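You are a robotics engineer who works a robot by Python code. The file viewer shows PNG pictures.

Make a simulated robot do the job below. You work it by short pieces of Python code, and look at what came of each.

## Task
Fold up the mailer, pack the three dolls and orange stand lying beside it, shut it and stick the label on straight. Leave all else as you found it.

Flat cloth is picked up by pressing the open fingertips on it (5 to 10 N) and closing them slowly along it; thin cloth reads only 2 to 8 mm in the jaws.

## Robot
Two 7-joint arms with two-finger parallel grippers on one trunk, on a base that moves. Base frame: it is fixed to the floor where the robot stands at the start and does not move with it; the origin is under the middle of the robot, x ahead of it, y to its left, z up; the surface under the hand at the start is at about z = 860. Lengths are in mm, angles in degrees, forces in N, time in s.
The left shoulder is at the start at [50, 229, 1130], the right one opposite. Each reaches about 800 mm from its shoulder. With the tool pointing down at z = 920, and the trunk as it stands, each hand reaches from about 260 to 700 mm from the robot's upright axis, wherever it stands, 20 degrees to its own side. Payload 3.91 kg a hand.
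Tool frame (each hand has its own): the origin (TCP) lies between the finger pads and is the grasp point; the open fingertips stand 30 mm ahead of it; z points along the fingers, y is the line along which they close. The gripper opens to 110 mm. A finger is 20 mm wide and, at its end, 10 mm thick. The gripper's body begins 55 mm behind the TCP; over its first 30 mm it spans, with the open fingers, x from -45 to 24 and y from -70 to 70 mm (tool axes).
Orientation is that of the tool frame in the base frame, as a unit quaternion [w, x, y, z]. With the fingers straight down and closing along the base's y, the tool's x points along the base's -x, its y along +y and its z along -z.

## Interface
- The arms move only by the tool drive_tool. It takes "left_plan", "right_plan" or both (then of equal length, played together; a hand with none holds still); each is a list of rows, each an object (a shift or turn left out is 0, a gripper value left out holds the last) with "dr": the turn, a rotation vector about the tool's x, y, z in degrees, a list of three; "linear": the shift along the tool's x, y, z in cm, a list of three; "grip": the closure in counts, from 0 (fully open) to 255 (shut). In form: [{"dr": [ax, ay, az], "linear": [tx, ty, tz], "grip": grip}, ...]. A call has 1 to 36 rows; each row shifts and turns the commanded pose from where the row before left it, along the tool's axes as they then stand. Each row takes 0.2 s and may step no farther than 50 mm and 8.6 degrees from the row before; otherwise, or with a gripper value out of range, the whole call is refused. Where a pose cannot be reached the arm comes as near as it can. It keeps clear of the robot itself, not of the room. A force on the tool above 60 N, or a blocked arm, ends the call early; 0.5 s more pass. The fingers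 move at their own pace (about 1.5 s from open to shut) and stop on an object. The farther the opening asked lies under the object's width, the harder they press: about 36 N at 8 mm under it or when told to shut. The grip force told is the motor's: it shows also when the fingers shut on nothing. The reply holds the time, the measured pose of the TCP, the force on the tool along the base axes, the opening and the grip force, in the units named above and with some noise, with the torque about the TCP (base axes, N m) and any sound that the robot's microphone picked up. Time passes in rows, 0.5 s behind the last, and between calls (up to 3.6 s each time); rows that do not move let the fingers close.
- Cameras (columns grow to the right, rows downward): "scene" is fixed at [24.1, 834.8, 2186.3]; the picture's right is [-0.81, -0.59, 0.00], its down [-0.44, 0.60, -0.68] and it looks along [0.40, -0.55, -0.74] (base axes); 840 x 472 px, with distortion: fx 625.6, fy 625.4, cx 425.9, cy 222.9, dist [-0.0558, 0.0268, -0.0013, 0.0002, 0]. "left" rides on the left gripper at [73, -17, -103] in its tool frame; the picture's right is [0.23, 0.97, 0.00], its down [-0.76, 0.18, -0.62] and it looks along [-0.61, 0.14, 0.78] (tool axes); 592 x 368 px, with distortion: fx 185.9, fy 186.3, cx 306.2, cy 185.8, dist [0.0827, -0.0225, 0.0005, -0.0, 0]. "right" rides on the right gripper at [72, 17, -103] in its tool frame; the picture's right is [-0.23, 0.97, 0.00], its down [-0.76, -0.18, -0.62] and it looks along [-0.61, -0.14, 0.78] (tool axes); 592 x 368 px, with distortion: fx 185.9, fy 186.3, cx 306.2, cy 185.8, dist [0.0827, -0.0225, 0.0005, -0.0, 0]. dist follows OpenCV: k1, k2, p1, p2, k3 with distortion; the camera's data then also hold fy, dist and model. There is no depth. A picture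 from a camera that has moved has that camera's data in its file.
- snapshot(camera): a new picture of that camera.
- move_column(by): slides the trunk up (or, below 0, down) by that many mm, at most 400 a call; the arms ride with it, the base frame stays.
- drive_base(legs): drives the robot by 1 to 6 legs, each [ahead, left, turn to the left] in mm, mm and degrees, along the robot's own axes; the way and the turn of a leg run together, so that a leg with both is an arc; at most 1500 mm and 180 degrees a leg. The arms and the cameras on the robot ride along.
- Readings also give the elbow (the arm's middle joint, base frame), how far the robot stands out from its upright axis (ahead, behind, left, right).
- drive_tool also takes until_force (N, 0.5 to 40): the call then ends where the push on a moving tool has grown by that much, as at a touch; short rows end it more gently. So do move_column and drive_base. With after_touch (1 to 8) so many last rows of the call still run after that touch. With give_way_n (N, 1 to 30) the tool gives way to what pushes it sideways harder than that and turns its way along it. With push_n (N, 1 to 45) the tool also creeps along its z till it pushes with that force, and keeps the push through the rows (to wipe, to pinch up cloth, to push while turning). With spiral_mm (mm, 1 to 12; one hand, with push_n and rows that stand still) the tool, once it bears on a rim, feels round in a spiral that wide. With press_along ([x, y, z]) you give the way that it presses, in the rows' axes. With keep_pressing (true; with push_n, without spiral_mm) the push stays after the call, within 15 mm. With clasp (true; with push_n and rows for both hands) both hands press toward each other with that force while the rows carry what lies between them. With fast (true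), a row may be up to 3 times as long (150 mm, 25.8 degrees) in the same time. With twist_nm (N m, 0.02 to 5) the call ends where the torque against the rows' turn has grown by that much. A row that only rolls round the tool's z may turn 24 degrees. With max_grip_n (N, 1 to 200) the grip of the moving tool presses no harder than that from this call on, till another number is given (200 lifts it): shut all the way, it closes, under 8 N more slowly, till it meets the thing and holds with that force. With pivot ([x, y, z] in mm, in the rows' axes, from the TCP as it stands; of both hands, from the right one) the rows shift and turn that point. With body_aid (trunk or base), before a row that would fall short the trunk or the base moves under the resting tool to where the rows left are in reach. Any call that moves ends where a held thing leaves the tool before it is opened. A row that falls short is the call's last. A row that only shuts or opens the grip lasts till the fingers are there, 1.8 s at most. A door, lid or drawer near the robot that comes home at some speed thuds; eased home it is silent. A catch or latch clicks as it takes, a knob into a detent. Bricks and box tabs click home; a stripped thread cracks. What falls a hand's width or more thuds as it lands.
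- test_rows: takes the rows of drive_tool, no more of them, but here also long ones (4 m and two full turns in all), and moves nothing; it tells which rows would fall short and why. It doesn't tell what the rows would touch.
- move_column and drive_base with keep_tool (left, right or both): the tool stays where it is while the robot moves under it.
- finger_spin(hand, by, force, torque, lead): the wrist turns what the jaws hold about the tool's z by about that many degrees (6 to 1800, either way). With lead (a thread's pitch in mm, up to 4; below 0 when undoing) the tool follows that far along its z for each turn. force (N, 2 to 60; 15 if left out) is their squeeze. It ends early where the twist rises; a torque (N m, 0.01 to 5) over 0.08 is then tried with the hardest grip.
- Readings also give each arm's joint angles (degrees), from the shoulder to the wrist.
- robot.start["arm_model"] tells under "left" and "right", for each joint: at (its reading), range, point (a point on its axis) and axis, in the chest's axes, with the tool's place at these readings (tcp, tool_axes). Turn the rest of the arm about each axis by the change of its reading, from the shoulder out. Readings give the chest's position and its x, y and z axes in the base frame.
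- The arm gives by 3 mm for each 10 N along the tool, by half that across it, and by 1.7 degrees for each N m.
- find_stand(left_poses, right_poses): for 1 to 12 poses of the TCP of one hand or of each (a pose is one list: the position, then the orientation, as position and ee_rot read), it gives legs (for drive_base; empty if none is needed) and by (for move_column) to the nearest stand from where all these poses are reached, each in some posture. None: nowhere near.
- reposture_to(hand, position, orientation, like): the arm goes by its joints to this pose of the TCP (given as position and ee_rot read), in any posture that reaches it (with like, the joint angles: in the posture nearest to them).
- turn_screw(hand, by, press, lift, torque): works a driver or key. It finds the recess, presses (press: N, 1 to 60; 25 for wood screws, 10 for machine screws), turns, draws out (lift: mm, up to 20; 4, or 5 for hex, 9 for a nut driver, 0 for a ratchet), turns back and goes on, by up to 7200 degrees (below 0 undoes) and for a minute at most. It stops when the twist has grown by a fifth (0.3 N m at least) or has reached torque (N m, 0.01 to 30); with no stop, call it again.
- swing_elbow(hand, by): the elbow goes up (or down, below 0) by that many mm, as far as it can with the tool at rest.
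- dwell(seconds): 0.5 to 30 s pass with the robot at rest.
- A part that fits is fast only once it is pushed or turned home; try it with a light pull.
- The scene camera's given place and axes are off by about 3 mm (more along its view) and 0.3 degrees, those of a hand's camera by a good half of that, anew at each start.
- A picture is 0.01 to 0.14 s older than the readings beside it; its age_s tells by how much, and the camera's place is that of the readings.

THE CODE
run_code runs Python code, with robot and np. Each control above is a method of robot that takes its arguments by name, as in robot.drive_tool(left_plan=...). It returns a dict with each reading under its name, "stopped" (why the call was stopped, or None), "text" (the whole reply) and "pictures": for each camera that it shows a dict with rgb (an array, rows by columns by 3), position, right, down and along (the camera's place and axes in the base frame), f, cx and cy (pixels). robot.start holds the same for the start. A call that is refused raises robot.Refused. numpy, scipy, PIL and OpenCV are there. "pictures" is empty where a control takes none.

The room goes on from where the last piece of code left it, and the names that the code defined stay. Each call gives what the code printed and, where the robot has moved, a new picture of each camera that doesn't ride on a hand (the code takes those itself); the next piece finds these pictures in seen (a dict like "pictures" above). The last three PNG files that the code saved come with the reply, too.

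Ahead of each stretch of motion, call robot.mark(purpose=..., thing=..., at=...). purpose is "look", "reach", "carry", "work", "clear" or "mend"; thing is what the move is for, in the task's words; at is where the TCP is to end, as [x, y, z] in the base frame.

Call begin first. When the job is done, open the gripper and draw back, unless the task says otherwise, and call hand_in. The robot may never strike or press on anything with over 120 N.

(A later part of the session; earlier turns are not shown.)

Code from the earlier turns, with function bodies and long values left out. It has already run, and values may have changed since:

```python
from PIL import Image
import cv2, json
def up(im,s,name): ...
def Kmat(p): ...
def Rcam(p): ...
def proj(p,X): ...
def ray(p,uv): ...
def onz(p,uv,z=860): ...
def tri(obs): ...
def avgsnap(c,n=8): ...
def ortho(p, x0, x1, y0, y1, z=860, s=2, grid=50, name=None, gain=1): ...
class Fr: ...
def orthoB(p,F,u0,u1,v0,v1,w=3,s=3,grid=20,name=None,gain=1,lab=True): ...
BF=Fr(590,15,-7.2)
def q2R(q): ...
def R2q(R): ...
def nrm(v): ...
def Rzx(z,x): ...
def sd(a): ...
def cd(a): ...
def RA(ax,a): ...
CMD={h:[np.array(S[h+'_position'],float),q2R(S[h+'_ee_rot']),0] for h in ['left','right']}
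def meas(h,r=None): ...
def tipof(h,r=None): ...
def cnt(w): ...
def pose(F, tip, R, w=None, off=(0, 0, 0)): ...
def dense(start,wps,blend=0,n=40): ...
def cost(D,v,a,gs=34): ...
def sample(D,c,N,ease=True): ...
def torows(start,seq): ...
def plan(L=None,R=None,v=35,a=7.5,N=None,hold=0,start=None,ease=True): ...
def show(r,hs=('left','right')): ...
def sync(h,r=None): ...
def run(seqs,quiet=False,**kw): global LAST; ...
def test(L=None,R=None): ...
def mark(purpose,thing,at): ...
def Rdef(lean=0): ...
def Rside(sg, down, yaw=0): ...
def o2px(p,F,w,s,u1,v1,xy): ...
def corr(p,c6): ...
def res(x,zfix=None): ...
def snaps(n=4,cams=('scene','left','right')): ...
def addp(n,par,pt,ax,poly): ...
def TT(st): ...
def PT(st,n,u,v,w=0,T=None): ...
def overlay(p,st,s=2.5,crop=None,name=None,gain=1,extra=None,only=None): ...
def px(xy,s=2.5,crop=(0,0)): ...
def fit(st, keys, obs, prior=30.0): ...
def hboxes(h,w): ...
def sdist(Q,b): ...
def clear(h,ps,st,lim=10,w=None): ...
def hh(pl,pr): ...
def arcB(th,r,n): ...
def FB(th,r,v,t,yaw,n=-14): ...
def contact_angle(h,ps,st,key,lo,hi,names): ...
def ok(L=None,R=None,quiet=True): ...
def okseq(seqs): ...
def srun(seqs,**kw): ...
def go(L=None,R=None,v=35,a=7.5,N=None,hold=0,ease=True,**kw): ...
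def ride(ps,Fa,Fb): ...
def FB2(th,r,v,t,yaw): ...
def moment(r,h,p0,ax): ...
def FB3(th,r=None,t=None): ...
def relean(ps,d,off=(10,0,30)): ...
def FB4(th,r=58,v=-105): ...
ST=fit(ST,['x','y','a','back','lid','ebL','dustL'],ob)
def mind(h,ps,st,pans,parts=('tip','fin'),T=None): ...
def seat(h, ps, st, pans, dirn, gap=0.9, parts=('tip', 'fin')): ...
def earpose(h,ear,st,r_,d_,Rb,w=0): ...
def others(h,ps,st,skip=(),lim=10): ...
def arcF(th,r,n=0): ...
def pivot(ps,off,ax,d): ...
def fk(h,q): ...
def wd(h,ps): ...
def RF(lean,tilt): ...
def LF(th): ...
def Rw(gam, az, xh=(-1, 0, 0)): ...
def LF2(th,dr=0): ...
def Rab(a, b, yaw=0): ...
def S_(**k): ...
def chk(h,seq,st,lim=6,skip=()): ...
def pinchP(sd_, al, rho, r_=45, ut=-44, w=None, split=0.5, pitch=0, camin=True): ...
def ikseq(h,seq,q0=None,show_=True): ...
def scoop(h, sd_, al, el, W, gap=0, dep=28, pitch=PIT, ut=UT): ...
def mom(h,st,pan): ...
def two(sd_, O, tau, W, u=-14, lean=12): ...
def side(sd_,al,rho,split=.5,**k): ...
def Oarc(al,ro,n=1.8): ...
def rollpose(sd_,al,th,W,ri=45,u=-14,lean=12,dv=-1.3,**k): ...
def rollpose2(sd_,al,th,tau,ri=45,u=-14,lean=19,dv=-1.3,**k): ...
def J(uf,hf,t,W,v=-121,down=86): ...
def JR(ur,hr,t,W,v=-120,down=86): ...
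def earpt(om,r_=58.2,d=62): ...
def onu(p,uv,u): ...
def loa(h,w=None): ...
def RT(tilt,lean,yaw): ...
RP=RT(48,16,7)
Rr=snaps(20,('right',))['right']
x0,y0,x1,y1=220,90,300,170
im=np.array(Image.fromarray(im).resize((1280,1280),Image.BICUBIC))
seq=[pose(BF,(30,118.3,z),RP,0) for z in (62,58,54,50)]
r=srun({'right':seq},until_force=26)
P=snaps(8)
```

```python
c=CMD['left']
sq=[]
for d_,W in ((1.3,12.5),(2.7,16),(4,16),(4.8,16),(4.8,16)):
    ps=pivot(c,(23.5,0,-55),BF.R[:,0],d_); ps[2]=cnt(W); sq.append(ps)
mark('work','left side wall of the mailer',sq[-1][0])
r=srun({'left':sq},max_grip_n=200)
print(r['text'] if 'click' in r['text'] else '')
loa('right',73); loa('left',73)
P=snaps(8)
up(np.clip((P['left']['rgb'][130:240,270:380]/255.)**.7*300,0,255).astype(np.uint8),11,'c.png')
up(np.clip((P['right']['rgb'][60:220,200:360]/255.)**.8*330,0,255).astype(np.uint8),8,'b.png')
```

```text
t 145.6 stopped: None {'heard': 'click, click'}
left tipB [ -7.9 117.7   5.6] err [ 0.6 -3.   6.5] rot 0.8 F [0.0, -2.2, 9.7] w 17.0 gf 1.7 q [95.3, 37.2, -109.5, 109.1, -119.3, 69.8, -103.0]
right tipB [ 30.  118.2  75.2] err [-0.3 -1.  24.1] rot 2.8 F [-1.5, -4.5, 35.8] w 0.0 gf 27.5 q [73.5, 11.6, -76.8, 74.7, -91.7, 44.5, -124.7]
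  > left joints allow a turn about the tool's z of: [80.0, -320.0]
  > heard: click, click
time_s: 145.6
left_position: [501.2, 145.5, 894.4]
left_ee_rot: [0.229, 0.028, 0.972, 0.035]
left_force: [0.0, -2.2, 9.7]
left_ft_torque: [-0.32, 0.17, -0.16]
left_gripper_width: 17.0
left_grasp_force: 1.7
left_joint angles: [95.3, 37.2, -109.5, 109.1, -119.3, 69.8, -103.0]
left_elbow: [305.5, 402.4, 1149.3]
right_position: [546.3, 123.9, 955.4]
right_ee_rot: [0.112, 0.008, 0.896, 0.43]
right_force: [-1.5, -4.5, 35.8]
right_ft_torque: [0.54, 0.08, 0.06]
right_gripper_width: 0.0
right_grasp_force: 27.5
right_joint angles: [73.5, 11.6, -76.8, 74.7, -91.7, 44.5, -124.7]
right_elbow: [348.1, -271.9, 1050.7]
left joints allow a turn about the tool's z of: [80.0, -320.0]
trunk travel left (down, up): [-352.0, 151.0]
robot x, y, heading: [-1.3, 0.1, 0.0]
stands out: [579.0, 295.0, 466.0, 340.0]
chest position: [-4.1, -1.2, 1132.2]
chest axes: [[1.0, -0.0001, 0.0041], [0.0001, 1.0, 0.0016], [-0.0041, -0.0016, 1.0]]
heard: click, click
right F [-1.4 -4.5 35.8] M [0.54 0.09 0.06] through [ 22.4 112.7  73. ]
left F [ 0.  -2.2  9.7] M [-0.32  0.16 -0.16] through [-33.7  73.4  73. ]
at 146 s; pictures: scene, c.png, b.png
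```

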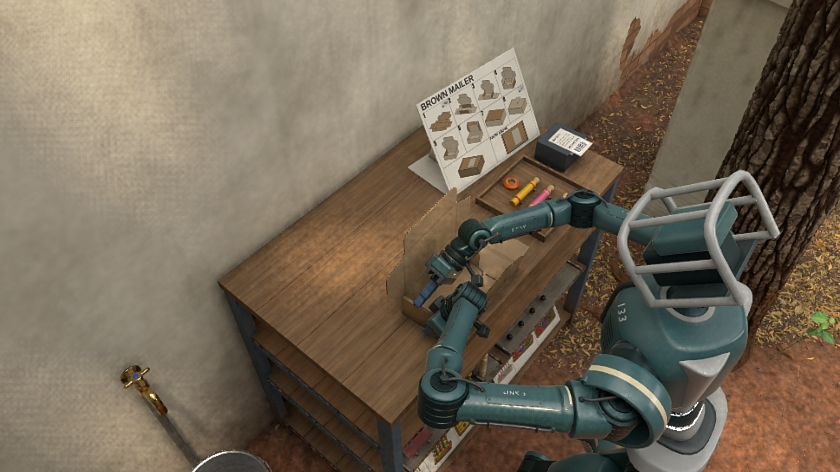

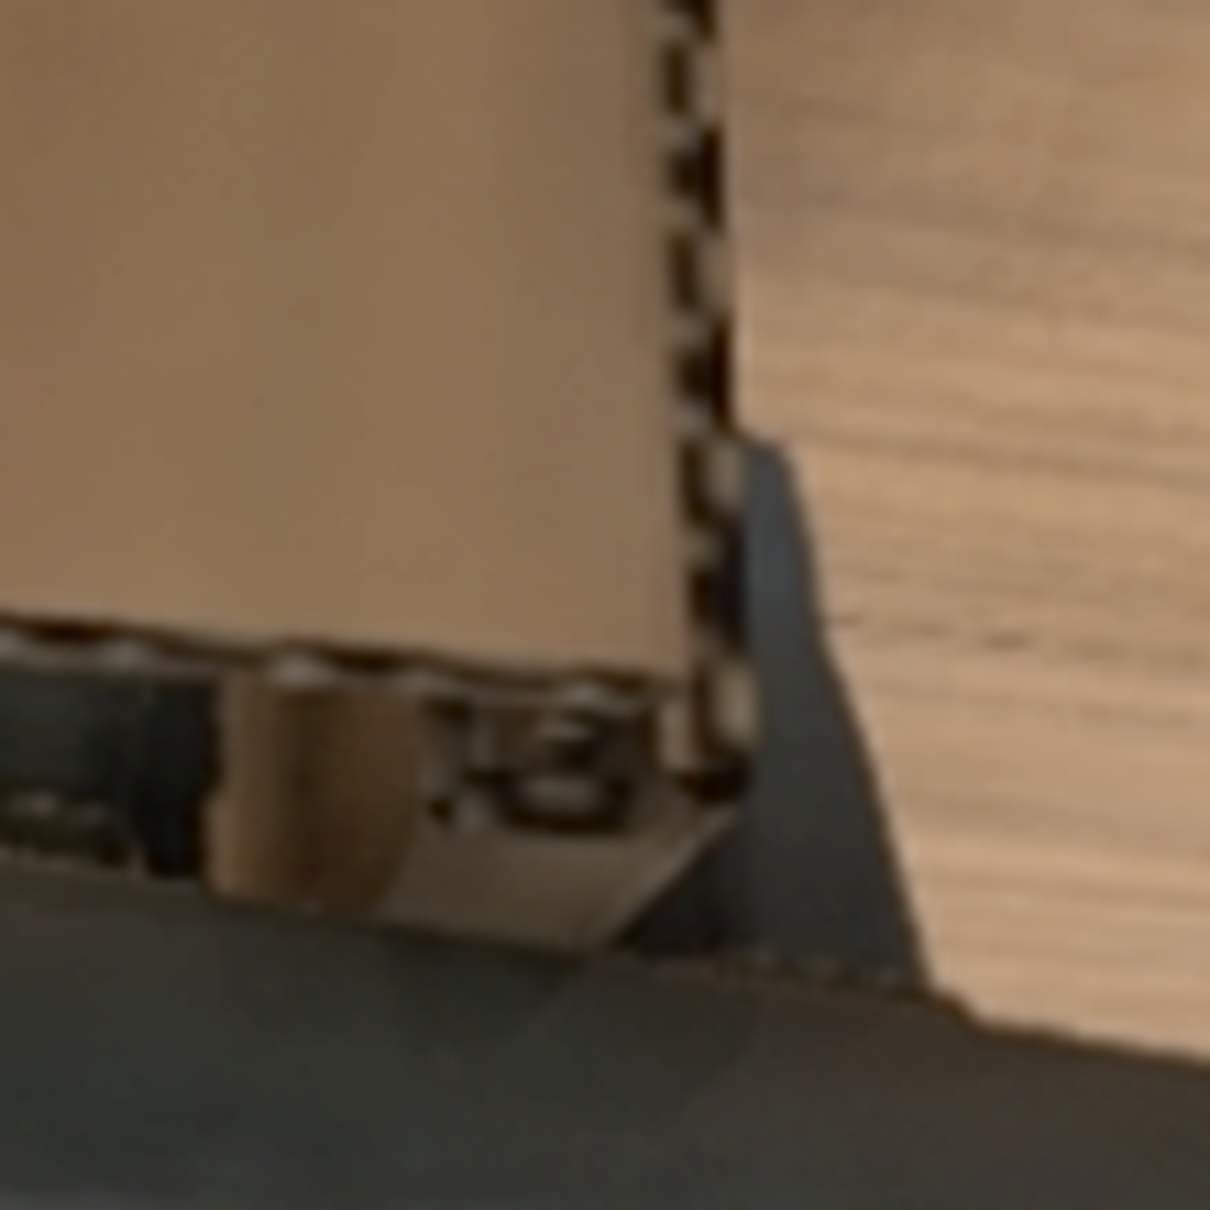

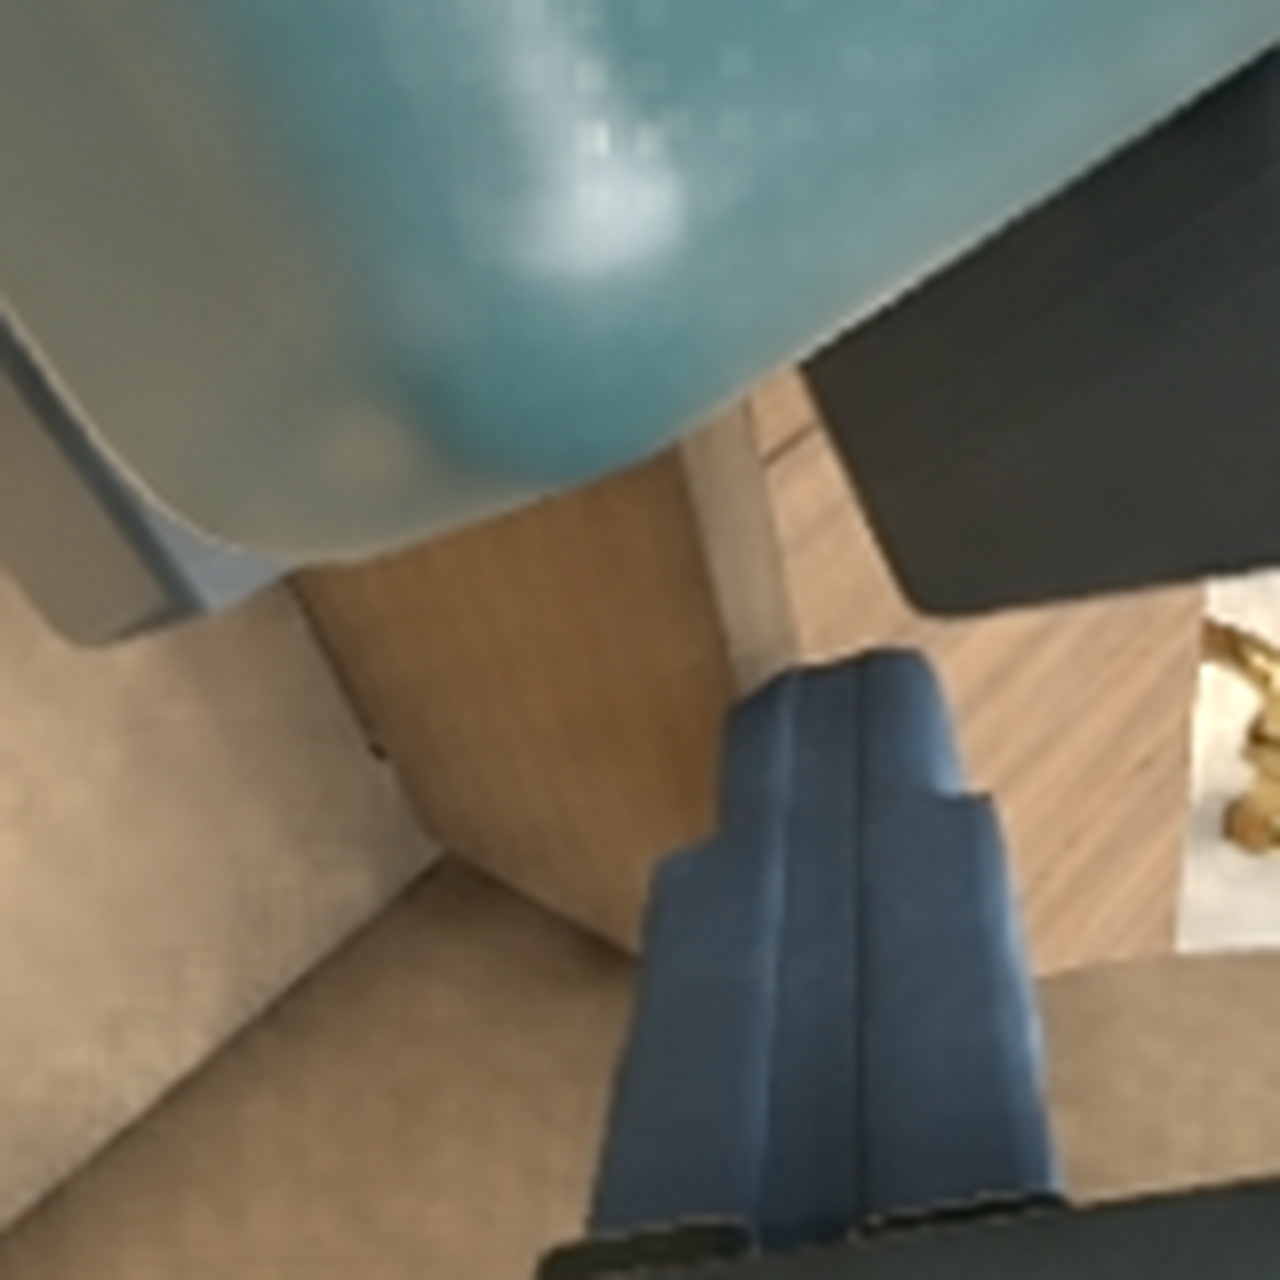

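```python
ST['rimL']=90; ST['inL']=90
P=snaps(4)
overlay(P['scene'],ST,5,(300,140,600,400),'a.png')
up(P['left']['rgb'],2.5,'b.png'); up(P['right']['rgb'],2.5,'c.png')
```

```text
at 146 s; pictures: a.png, b.png, c.png
```

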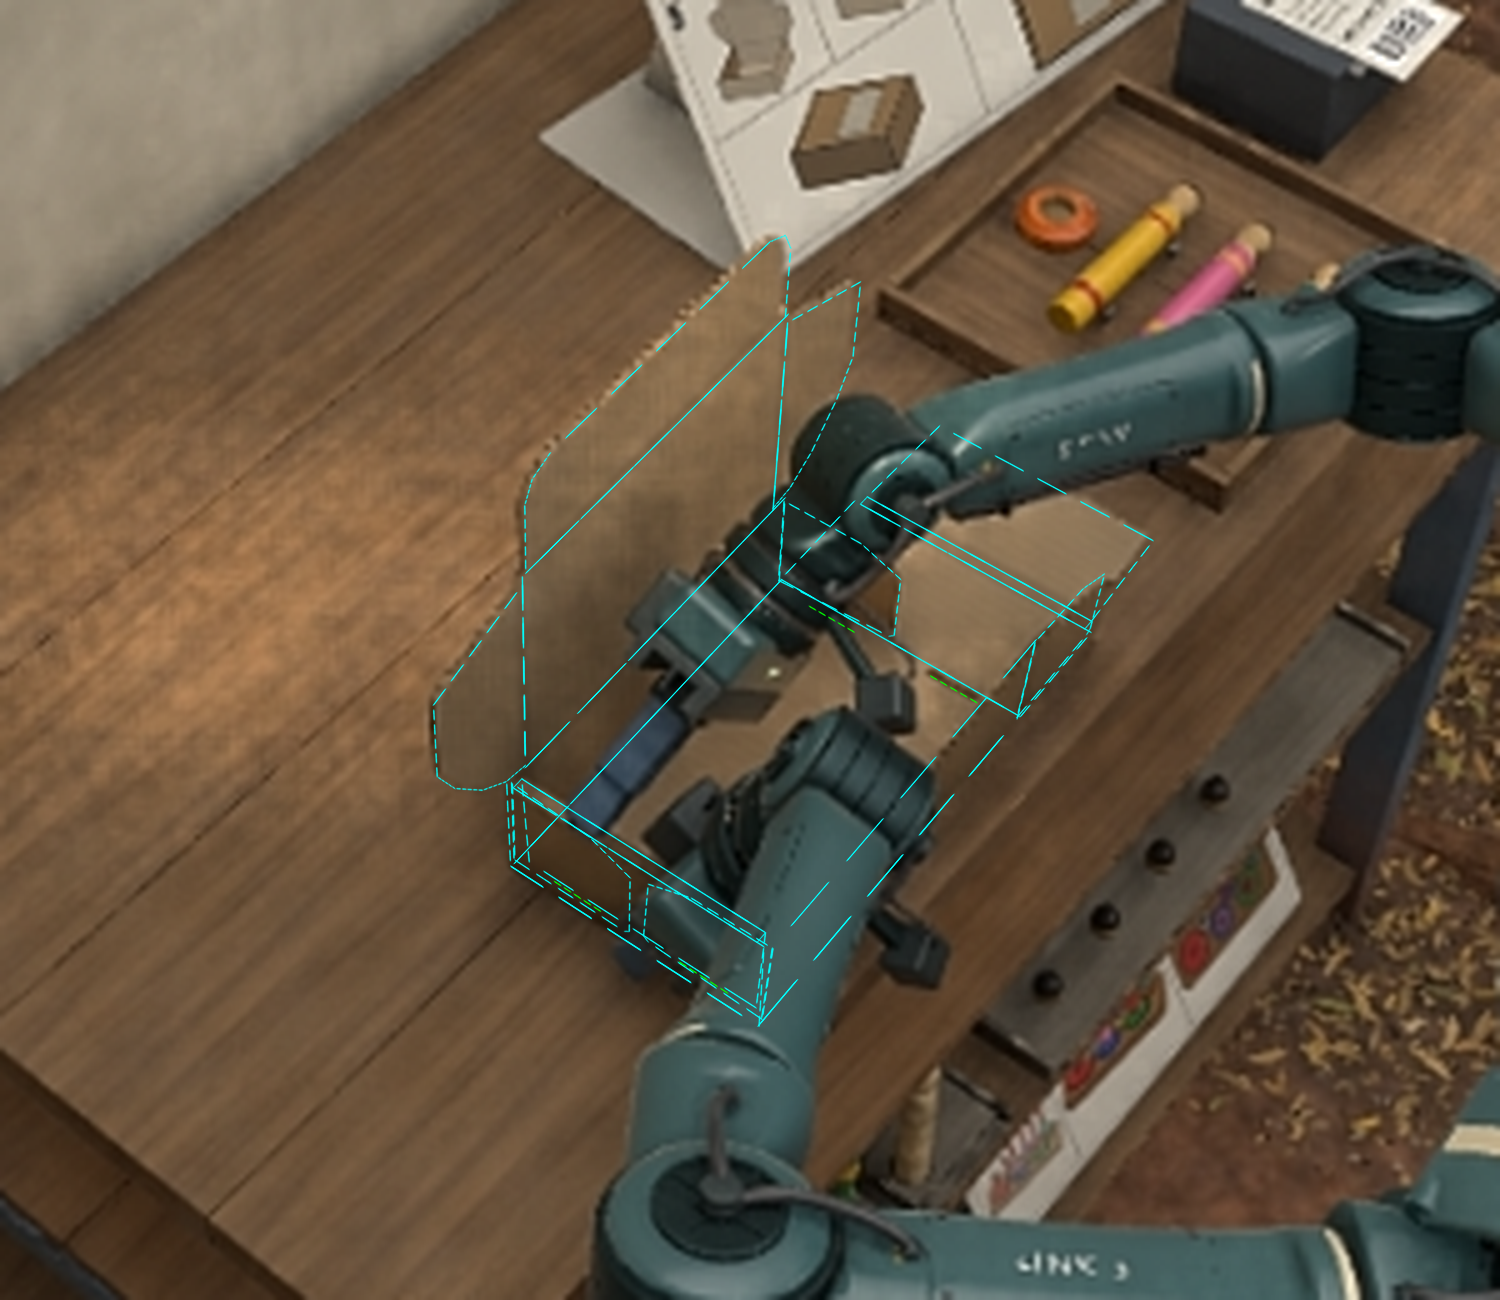

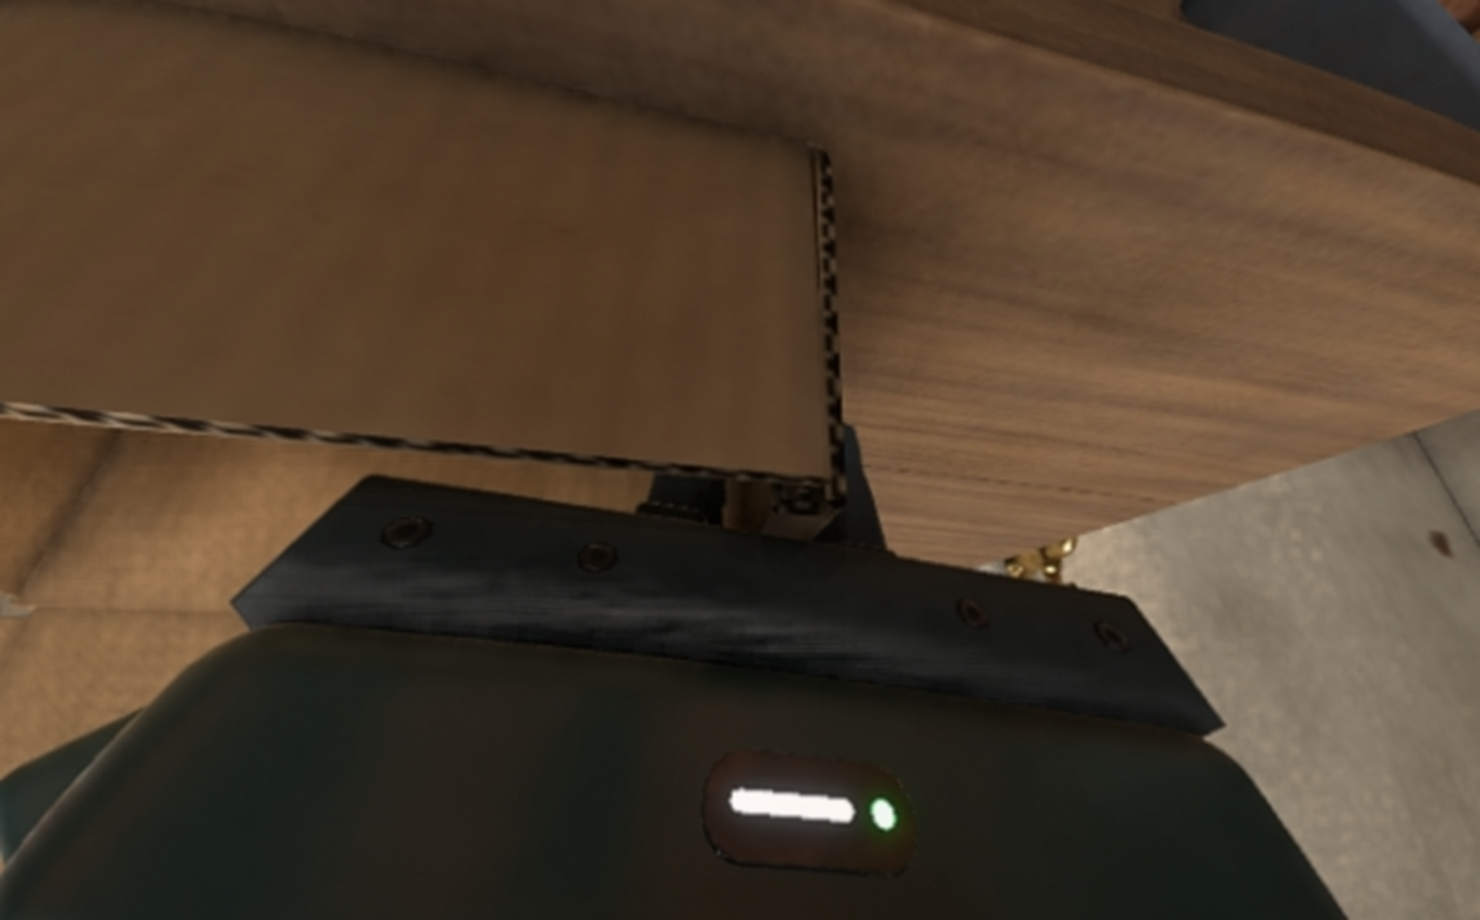

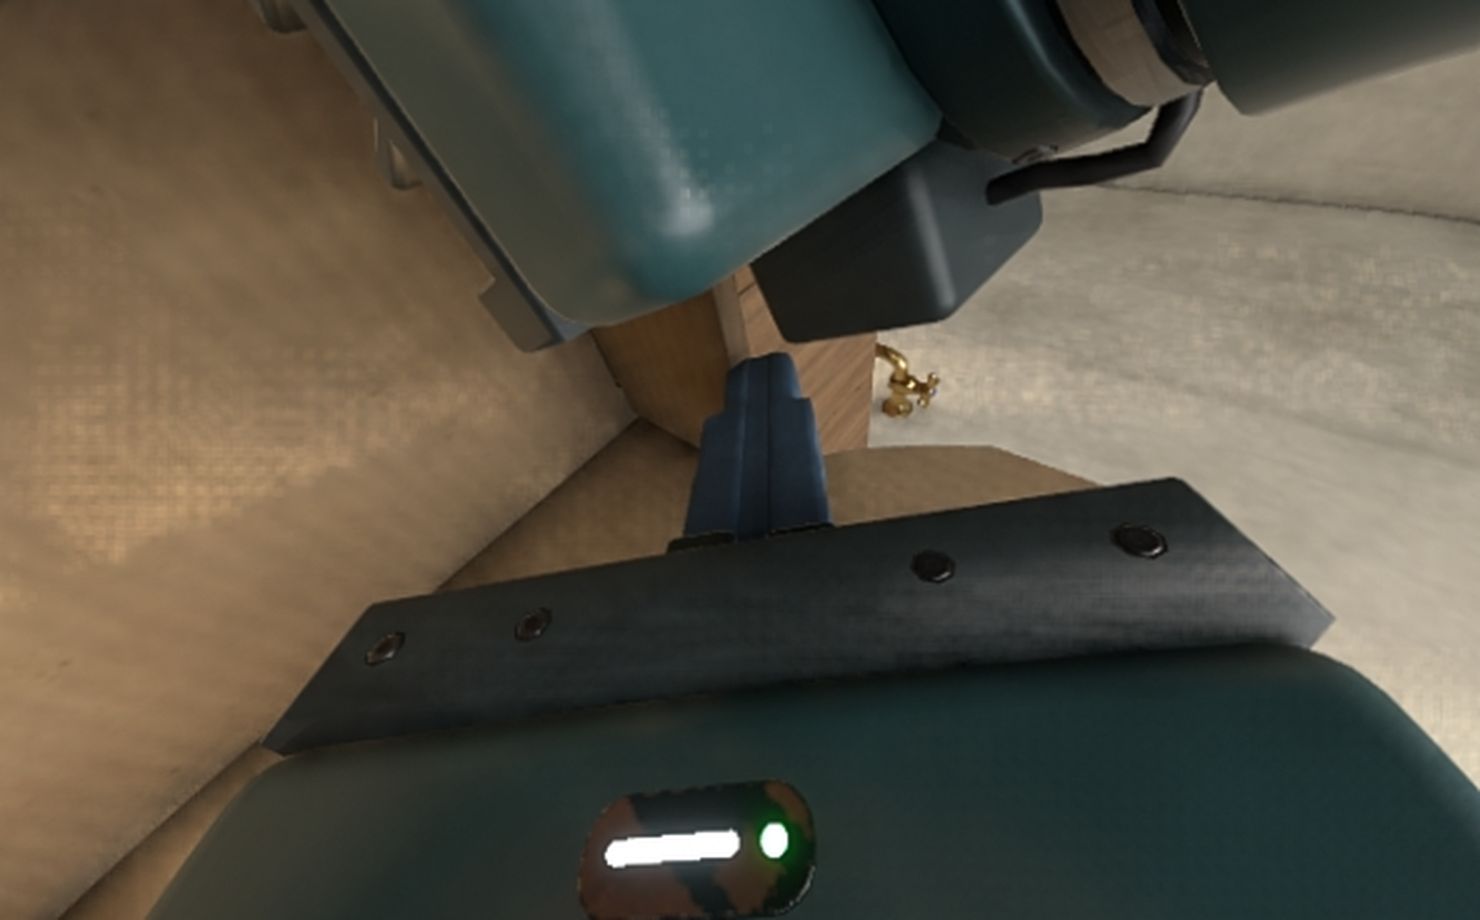

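```python
import linecache
print(earpose.__code__.co_filename, two.__code__.co_filename, rollpose2.__code__.co_filename)
ks=list(linecache.cache.keys()); print(len(ks),[k for k in ks if not k.startswith('/usr')][:100])
```

```text
code41 code74 code78
114 ['code0', 'code1', 'code2', 'code3', 'code4', 'code5', 'code6', 'code7', 'code8', 'code9', 'code10', 'code11', 'code12', 'code13', 'code14', 'code15', 'code16', 'code17', 'code18', 'code19', 'code20', 'code21', 'code22', 'code23', 'code24', 'code25', 'code26', 'code27', 'code28', 'code29', 'code30', 'code31', 'code32', 'code33', 'code34', 'code35', 'code36', 'code37', 'code38', 'code39', 'code40', 'code41', 'code42', 'code43', 'code44', 'code45', 'code46', 'code47', 'code48', 'code49', 'code50', 'code51', 'code52', 'code53', 'code54', 'code55', 'code56', 'code57', 'code58', 'code59', 'code60', 'code61', 'code62', 'code63', 'code64', 'code65', 'code66', 'code67', 'code68', 'code69', 'code70', 'code71', 'code72', 'code73', 'code74', 'code75', 'code76', 'code77', 'code78', 'code79', 'code80', 'code81', 'code82', 'code83', 'code84', 'code85', 'code86', 'code87', 'code88', 'code89', 'code90', 'code91', 'code92', 'code93', 'code94', 'code95', 'code96', 'code97', 'code98', 'code99']
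at 146 s; pictures: none, as the robot has not moved
```

```python
HOLD=pose(BF,(-7,113.4,8),Rdef(26.5),0)
FE=[]
for ph,om,a,b in [(-8,85,-.3,-.35),(0,86,-.3,-.35),(15,90,-.3,-.35),(30,90,-.3,-.4),(50,89,-.25,-.45),(70,88,-.15,-.5),(90,88,0,-.55),(110,88,.1,-.6),(130,88,.2,-.65),(145,88,.25,-.7),(160,88,.28,-.7)]:
    st=S_(front=om,efR=ph); ps,d=earpose('right','efR',st,18,55,Rab(a,b)); FE.append(ps)
    print(ph,BF.B(ps[0]+30*ps[1][:,2]).round(0),d[1:],'wd',wd('right',ps),others('right',ps,st,('efR',),12),hh(HOLD,ps)[0])
back=[]
for ph,om,a,b in [(140,88,.25,-.7),(115,88,.12,-.62),(92,87,0,-.6),(72,86,-.05,-.65)]:
    st=S_(front=om,efR=ph); ps,d=earpose('right','efR',st,18,56,Rab(a,b)); back.append(ps)
cr=CMD['right']
w1=pose(BF,(29,112,88),RP,0)
way=[w1,pose(BF,(15,55,108),RT(42,16,5),0),pose(BF,(-45,-75,108),RT(28,16,2),0),pose(BF,(-104,-150,85),Rab(-.3,-.38),0),pose(BF,(-103,-166,35),Rab(-.3,-.35),0),FE[0]]
s1=plan(R=way,v=40,a=7.5)
LH=[*meas('left'),CMD['left'][2]]
print(len(s1['right']),chk('right',s1['right'][3:],ST,14),[hh(LH,p)[0][0] for p in s1['right']],[hh(HOLD,p)[0][0] for p in s1['right']])
s2=plan(R=FE[1:],v=13,a=6,start={'right':FE[0]}); s3=plan(R=back,v=22,a=7,start={'right':FE[-1]})
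print(okseq({'right':s1['right']+s2['right']+s3['right']}))
_=ikseq('right',(s1['right']+s2['right']+s3['right'])[::2])
```

```text
-8 [ -98. -168.   18.] ('tip-', 'efR', (-98, -180)) wd 318 [] (173.9, 'body', 'body')
0 [ -89. -170.   19.] ('tip-', 'efR', (-94, -180)) wd 326 [] (175.6, 'body', 'body')
15 [ -75. -172.   20.] ('tip+', 'efR', (-102, -164)) wd 340 [] (176.1, 'body', 'body')
30 [ -61. -169.   20.] ('tip+', 'efR', (-102, -168)) wd 355 [] (177.6, 'body', 'body')
50 [ -44. -161.   20.] ('tip+', 'efR', (-102, -172)) wd 381 [] (173.5, 'body', 'body')
70 [ -30. -146.   21.] ('tip+', 'efR', (-102, -176)) wd 415 [] (163.5, 'body', 'body')
90 [ -23. -125.   22.] ('tip+', 'efR', (-102, -164)) wd 452 [] (148.0, 'body', 'body')
110 [ -22. -108.   22.] ('tip+', 'efR', (-102, -164)) wd 473 [] (135.5, 'body', 'body')
130 [-27. -90.  22.] ('tip+', 'efR', (-102, -168)) wd 487 [] (121.3, 'body', 'body')
145 [-36. -77.  21.] ('tip+', 'efR', (-102, -172)) wd 488 [] (111.8, 'body', 'body')
160 [-48. -68.  21.] ('tip+', 'efR', (-102, -172)) wd 483 [(11.6, 'motor', 'ebR', (136, -174))] (101.4, 'body', 'body')
12 [(6, (12.9, 'tip-', 'efR', (-140, -166))), (7, (13.7, 'tip-', 'efR', (-110, -176))), (8, (9.9, 'tip-', 'efR', (-94, -176)))] [8.6, 17.4, 18.1, 27.6, 38.5, 71.0, 106.5, 137.5, 163.2, 171.3, 171.8, 171.4] [7.5, 16.2, 16.4, 22.7, 40.4, 75.1, 110.3, 140.1, 164.4, 172.6, 173.6, 173.9]
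True
[  74.   11.  -77.   74.  -93.   47. -124.] 0.0 [ 343. -269. 1051.]
[  77.   18.  -74.   85.  -96.   55. -116.] 0.0 [ 340. -310. 1072.]
[  78.   29.  -73.   99.  -99.   64. -110.] 0.0 [ 321. -365. 1082.]
[  79.   40.  -73.  111. -100.   71. -107.] 0.0 [ 293. -414. 1092.]
[  78.   51.  -73.  124. -101.   75. -107.] 0.0 [ 253. -459. 1094.]
[  73.   56.  -78.  126. -108.   71. -109.] 0.0 [ 228. -476. 1080.]
[  71.   56.  -79.  124. -109.   68. -111.] 0.0 [ 228. -475. 1075.]
[  72.   54.  -79.  119. -107.   67. -115.] 0.0 [ 234. -471. 1075.]
[  72.   52.  -78.  112. -101.   65. -121.] 0.0 [ 243. -463. 1073.]
[  73.   47.  -78.  103.  -93.   66. -126.] 0.0 [ 261. -445. 1071.]
[  74.   41.  -77.   93.  -84.   70. -132.] 0.0 [ 284. -419. 1067.]
[  74.   35.  -77.   84.  -76.   74. -135.] 0.0 [ 301. -394. 1063.]
[  73.   32.  -77.   82.  -72.   74. -136.] 0.0 [ 308. -380. 1058.]
[  73.   32.  -78.   83.  -71.   74. -134.] 0.0 [ 309. -377. 1056.]
[  73.   33.  -77.   81.  -72.   74. -136.] 0.0 [ 307. -383. 1059.]
[  73.   41.  -77.   91.  -81.   69. -134.] 0.0 [ 284. -418. 1066.]
[  73.   47.  -77.   96.  -81.   65. -136.] 0.0 [ 263. -443. 1069.]
at 146 s; pictures: scene
```

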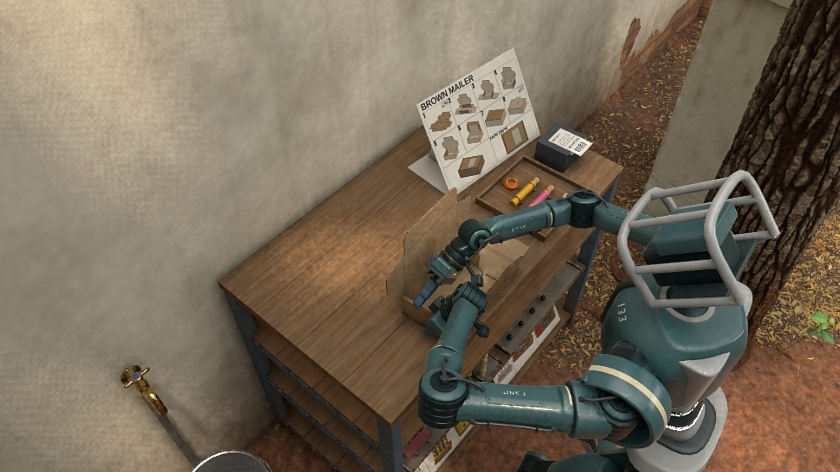

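```python
n=len(s1['right']); cl=CMD['left']
H0=[HOLD[0],HOLD[1],cnt(16)]
sl=[cl,cl]+plan(L=[H0],N=3,ease=False)['left']; sl+=[HOLD]*(n-len(sl))
mark('reach','right front ear of the mailer',FE[0][0])
r=srun({'left':sl,'right':s1['right']},max_grip_n=25)
P=snaps(4)
overlay(P['scene'],ST,5,(300,140,600,400),'a.png')
overlay(P['left'],ST,2.5,name='b.png'); overlay(P['right'],ST,2.5,name='c.png')
```

```text
t 149.0 stopped: None {}
left tipB [ -5.8 113.1   8.8] err [ 1.2 -0.2  0.9] rot 0.3 F [0.0, -0.1, -0.5] w 9.0 gf 24.0 q [94.7, 39.2, -107.9, 109.8, -118.5, 67.0, -102.0]
right tipB [ -95.9 -167.3   19.9] err [2.2 1.  1.9] rot 0.4 F [0.0, -0.2, 0.8] w 0.0 gf 28.3 q [78.5, 56.5, -87.7, 125.3, -108.6, 64.9, -108.1]
  > left joints allow a turn about the tool's z of: [80.0, -320.0]
  > right joints allow a turn about the tool's z of: [310.0, -60.0]
at 149 s; pictures: scene, a.png, b.png, c.png
```

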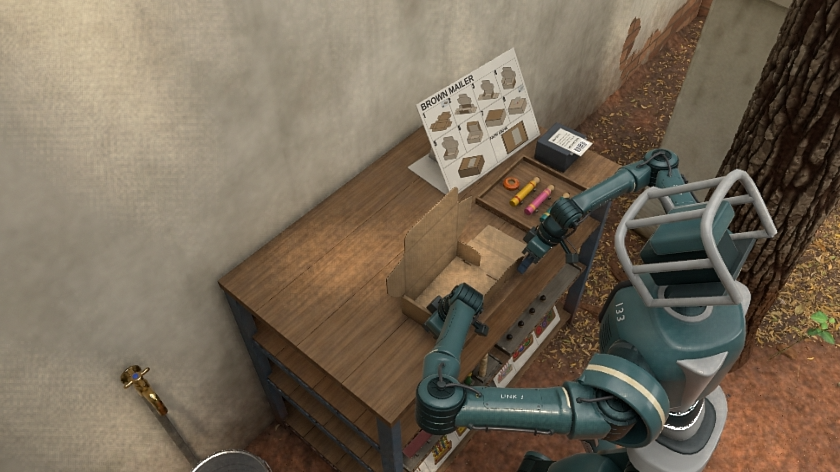

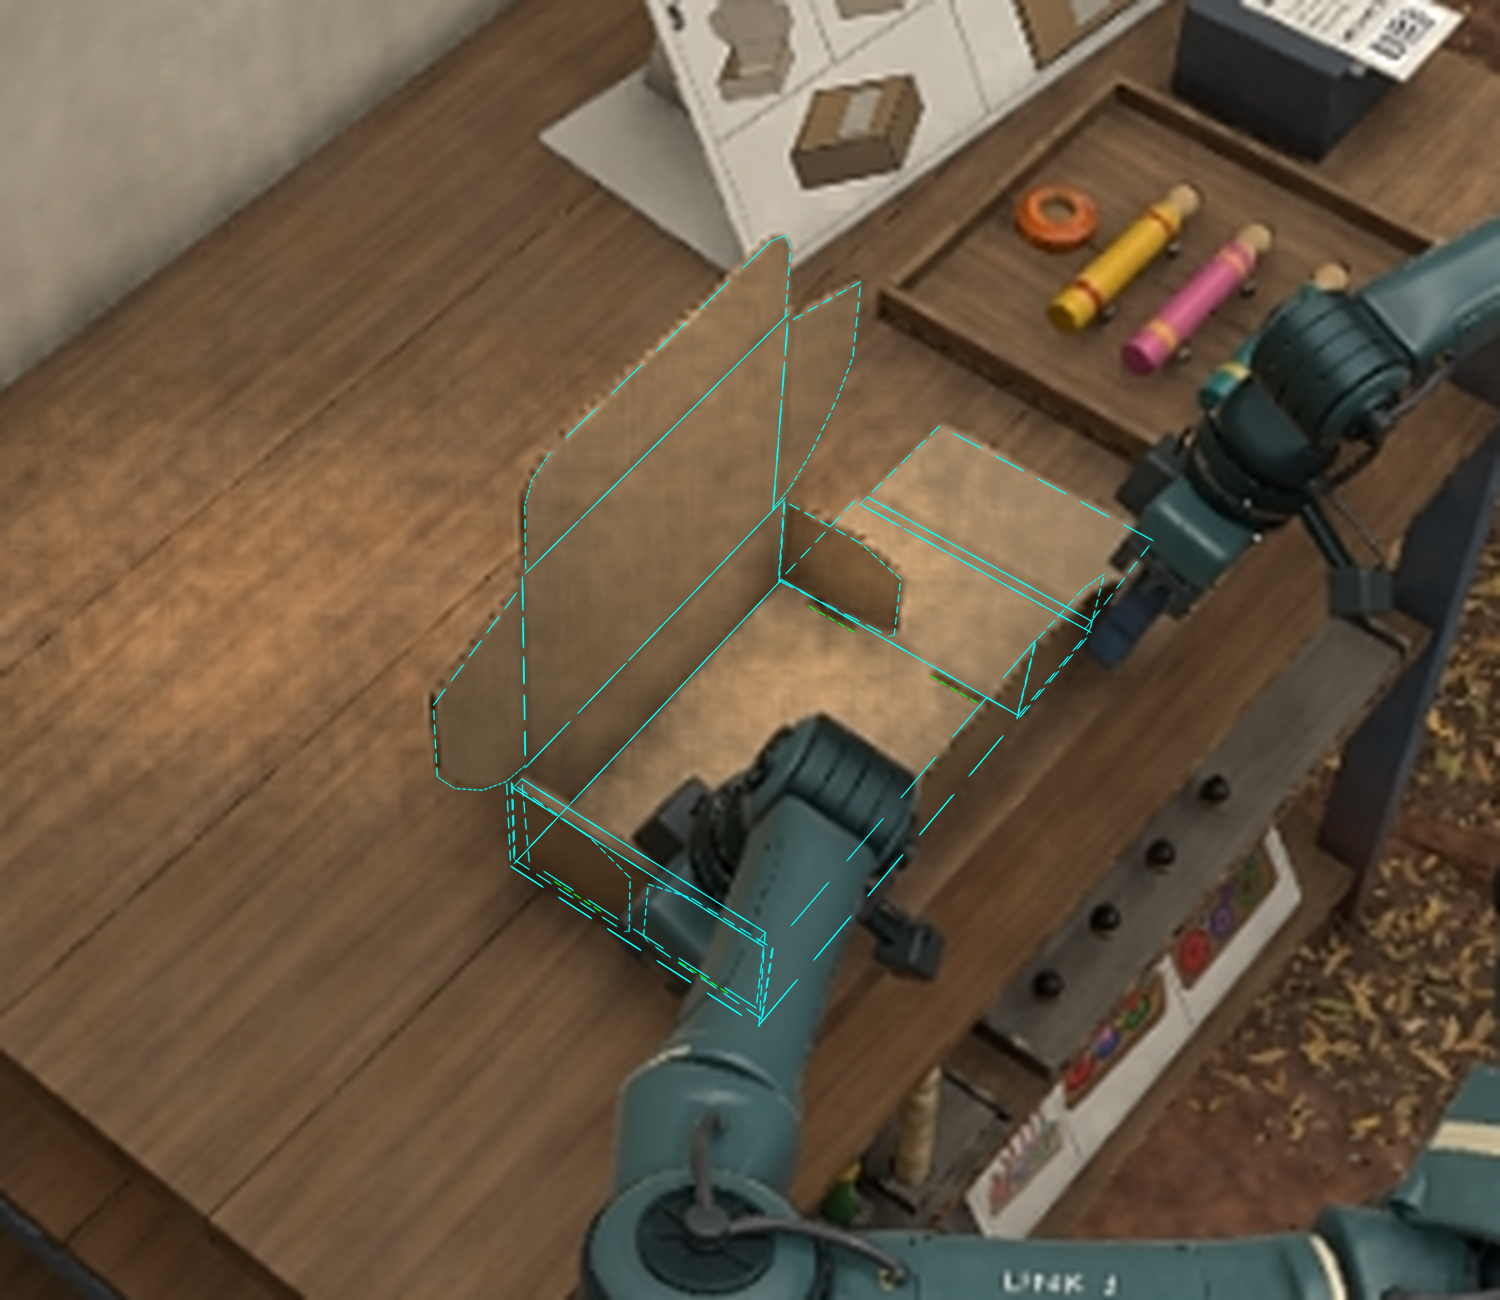

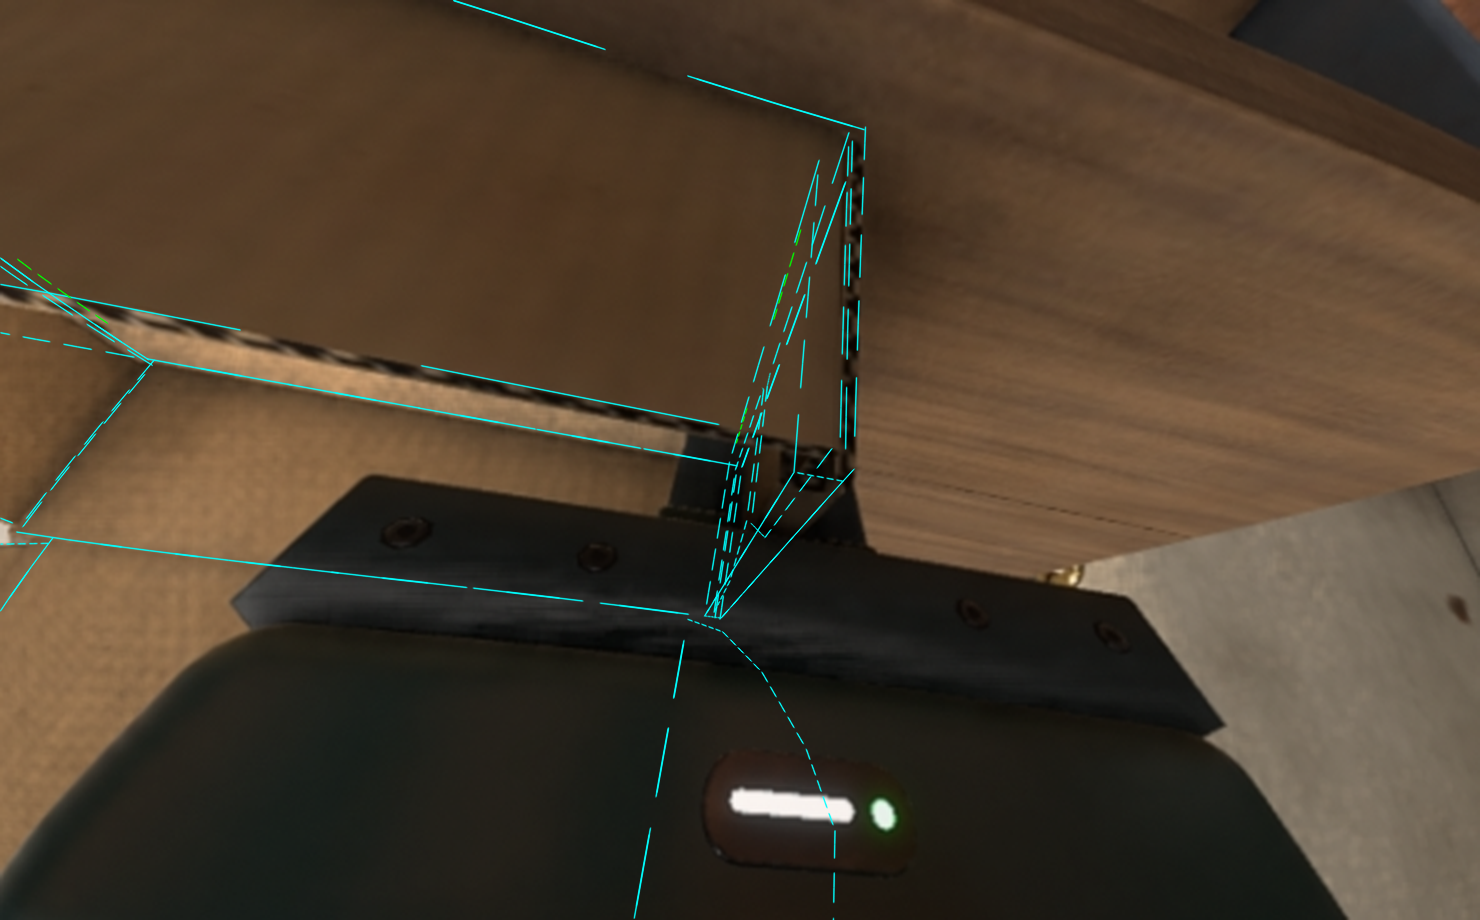

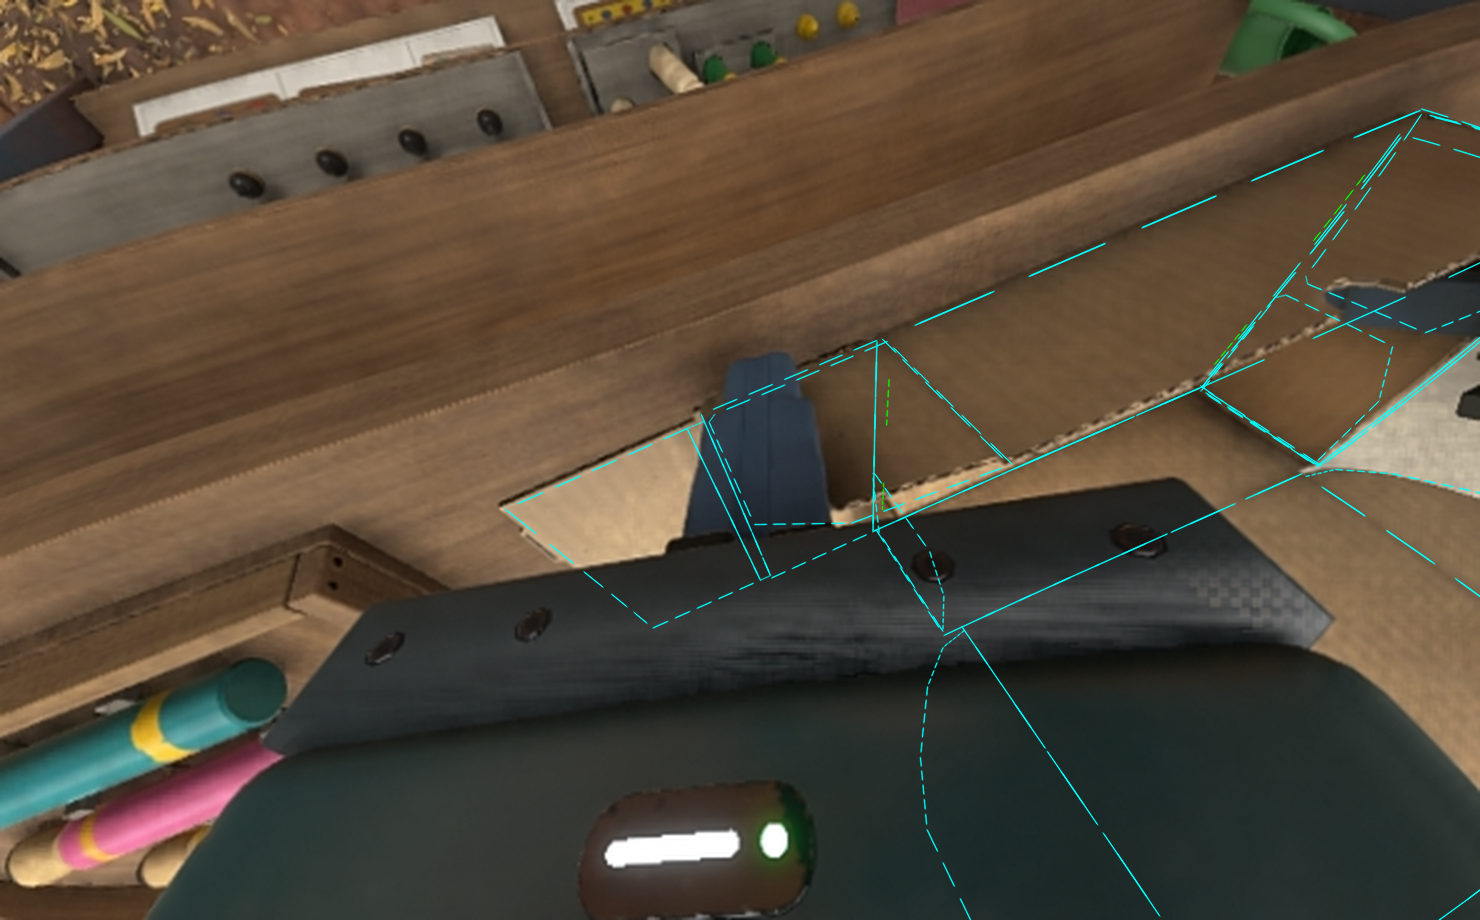

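```python
PS0=P
mark('work','right front ear of the mailer',back[-1][0])
r=srun({'right':s2['right']+[s2['right'][-1]]+s3['right']},max_grip_n=200)
ST['efR']=85
P=snaps(4)
overlay(P['scene'],ST,5,(300,140,600,400),'a.png')
overlay(P['left'],ST,2.5,name='b.png'); overlay(P['right'],ST,2.5,name='c.png')
```

```text
t 153.7 stopped: None {}
left tipB [ -5.9 113.1   8.7] err [ 1.1 -0.2  0.8] rot 0.3 F [-0.5, -1.1, 0.3] w 9.0 gf 23.7 q [94.8, 39.2, -107.9, 109.8, -118.3, 67.0, -102.1]
right tipB [ -28.7 -143.4   24.9] err [-0.1  0.   1.8] rot 0.5 F [-0.2, 0.4, -0.7] w 0.0 gf 27.9 q [75.3, 47.6, -80.9, 97.4, -79.4, 63.4, -135.0]
  > right joints allow a turn about the tool's z of: [340.0, -30.0]
at 154 s; pictures: scene, a.png, b.png, c.png
```

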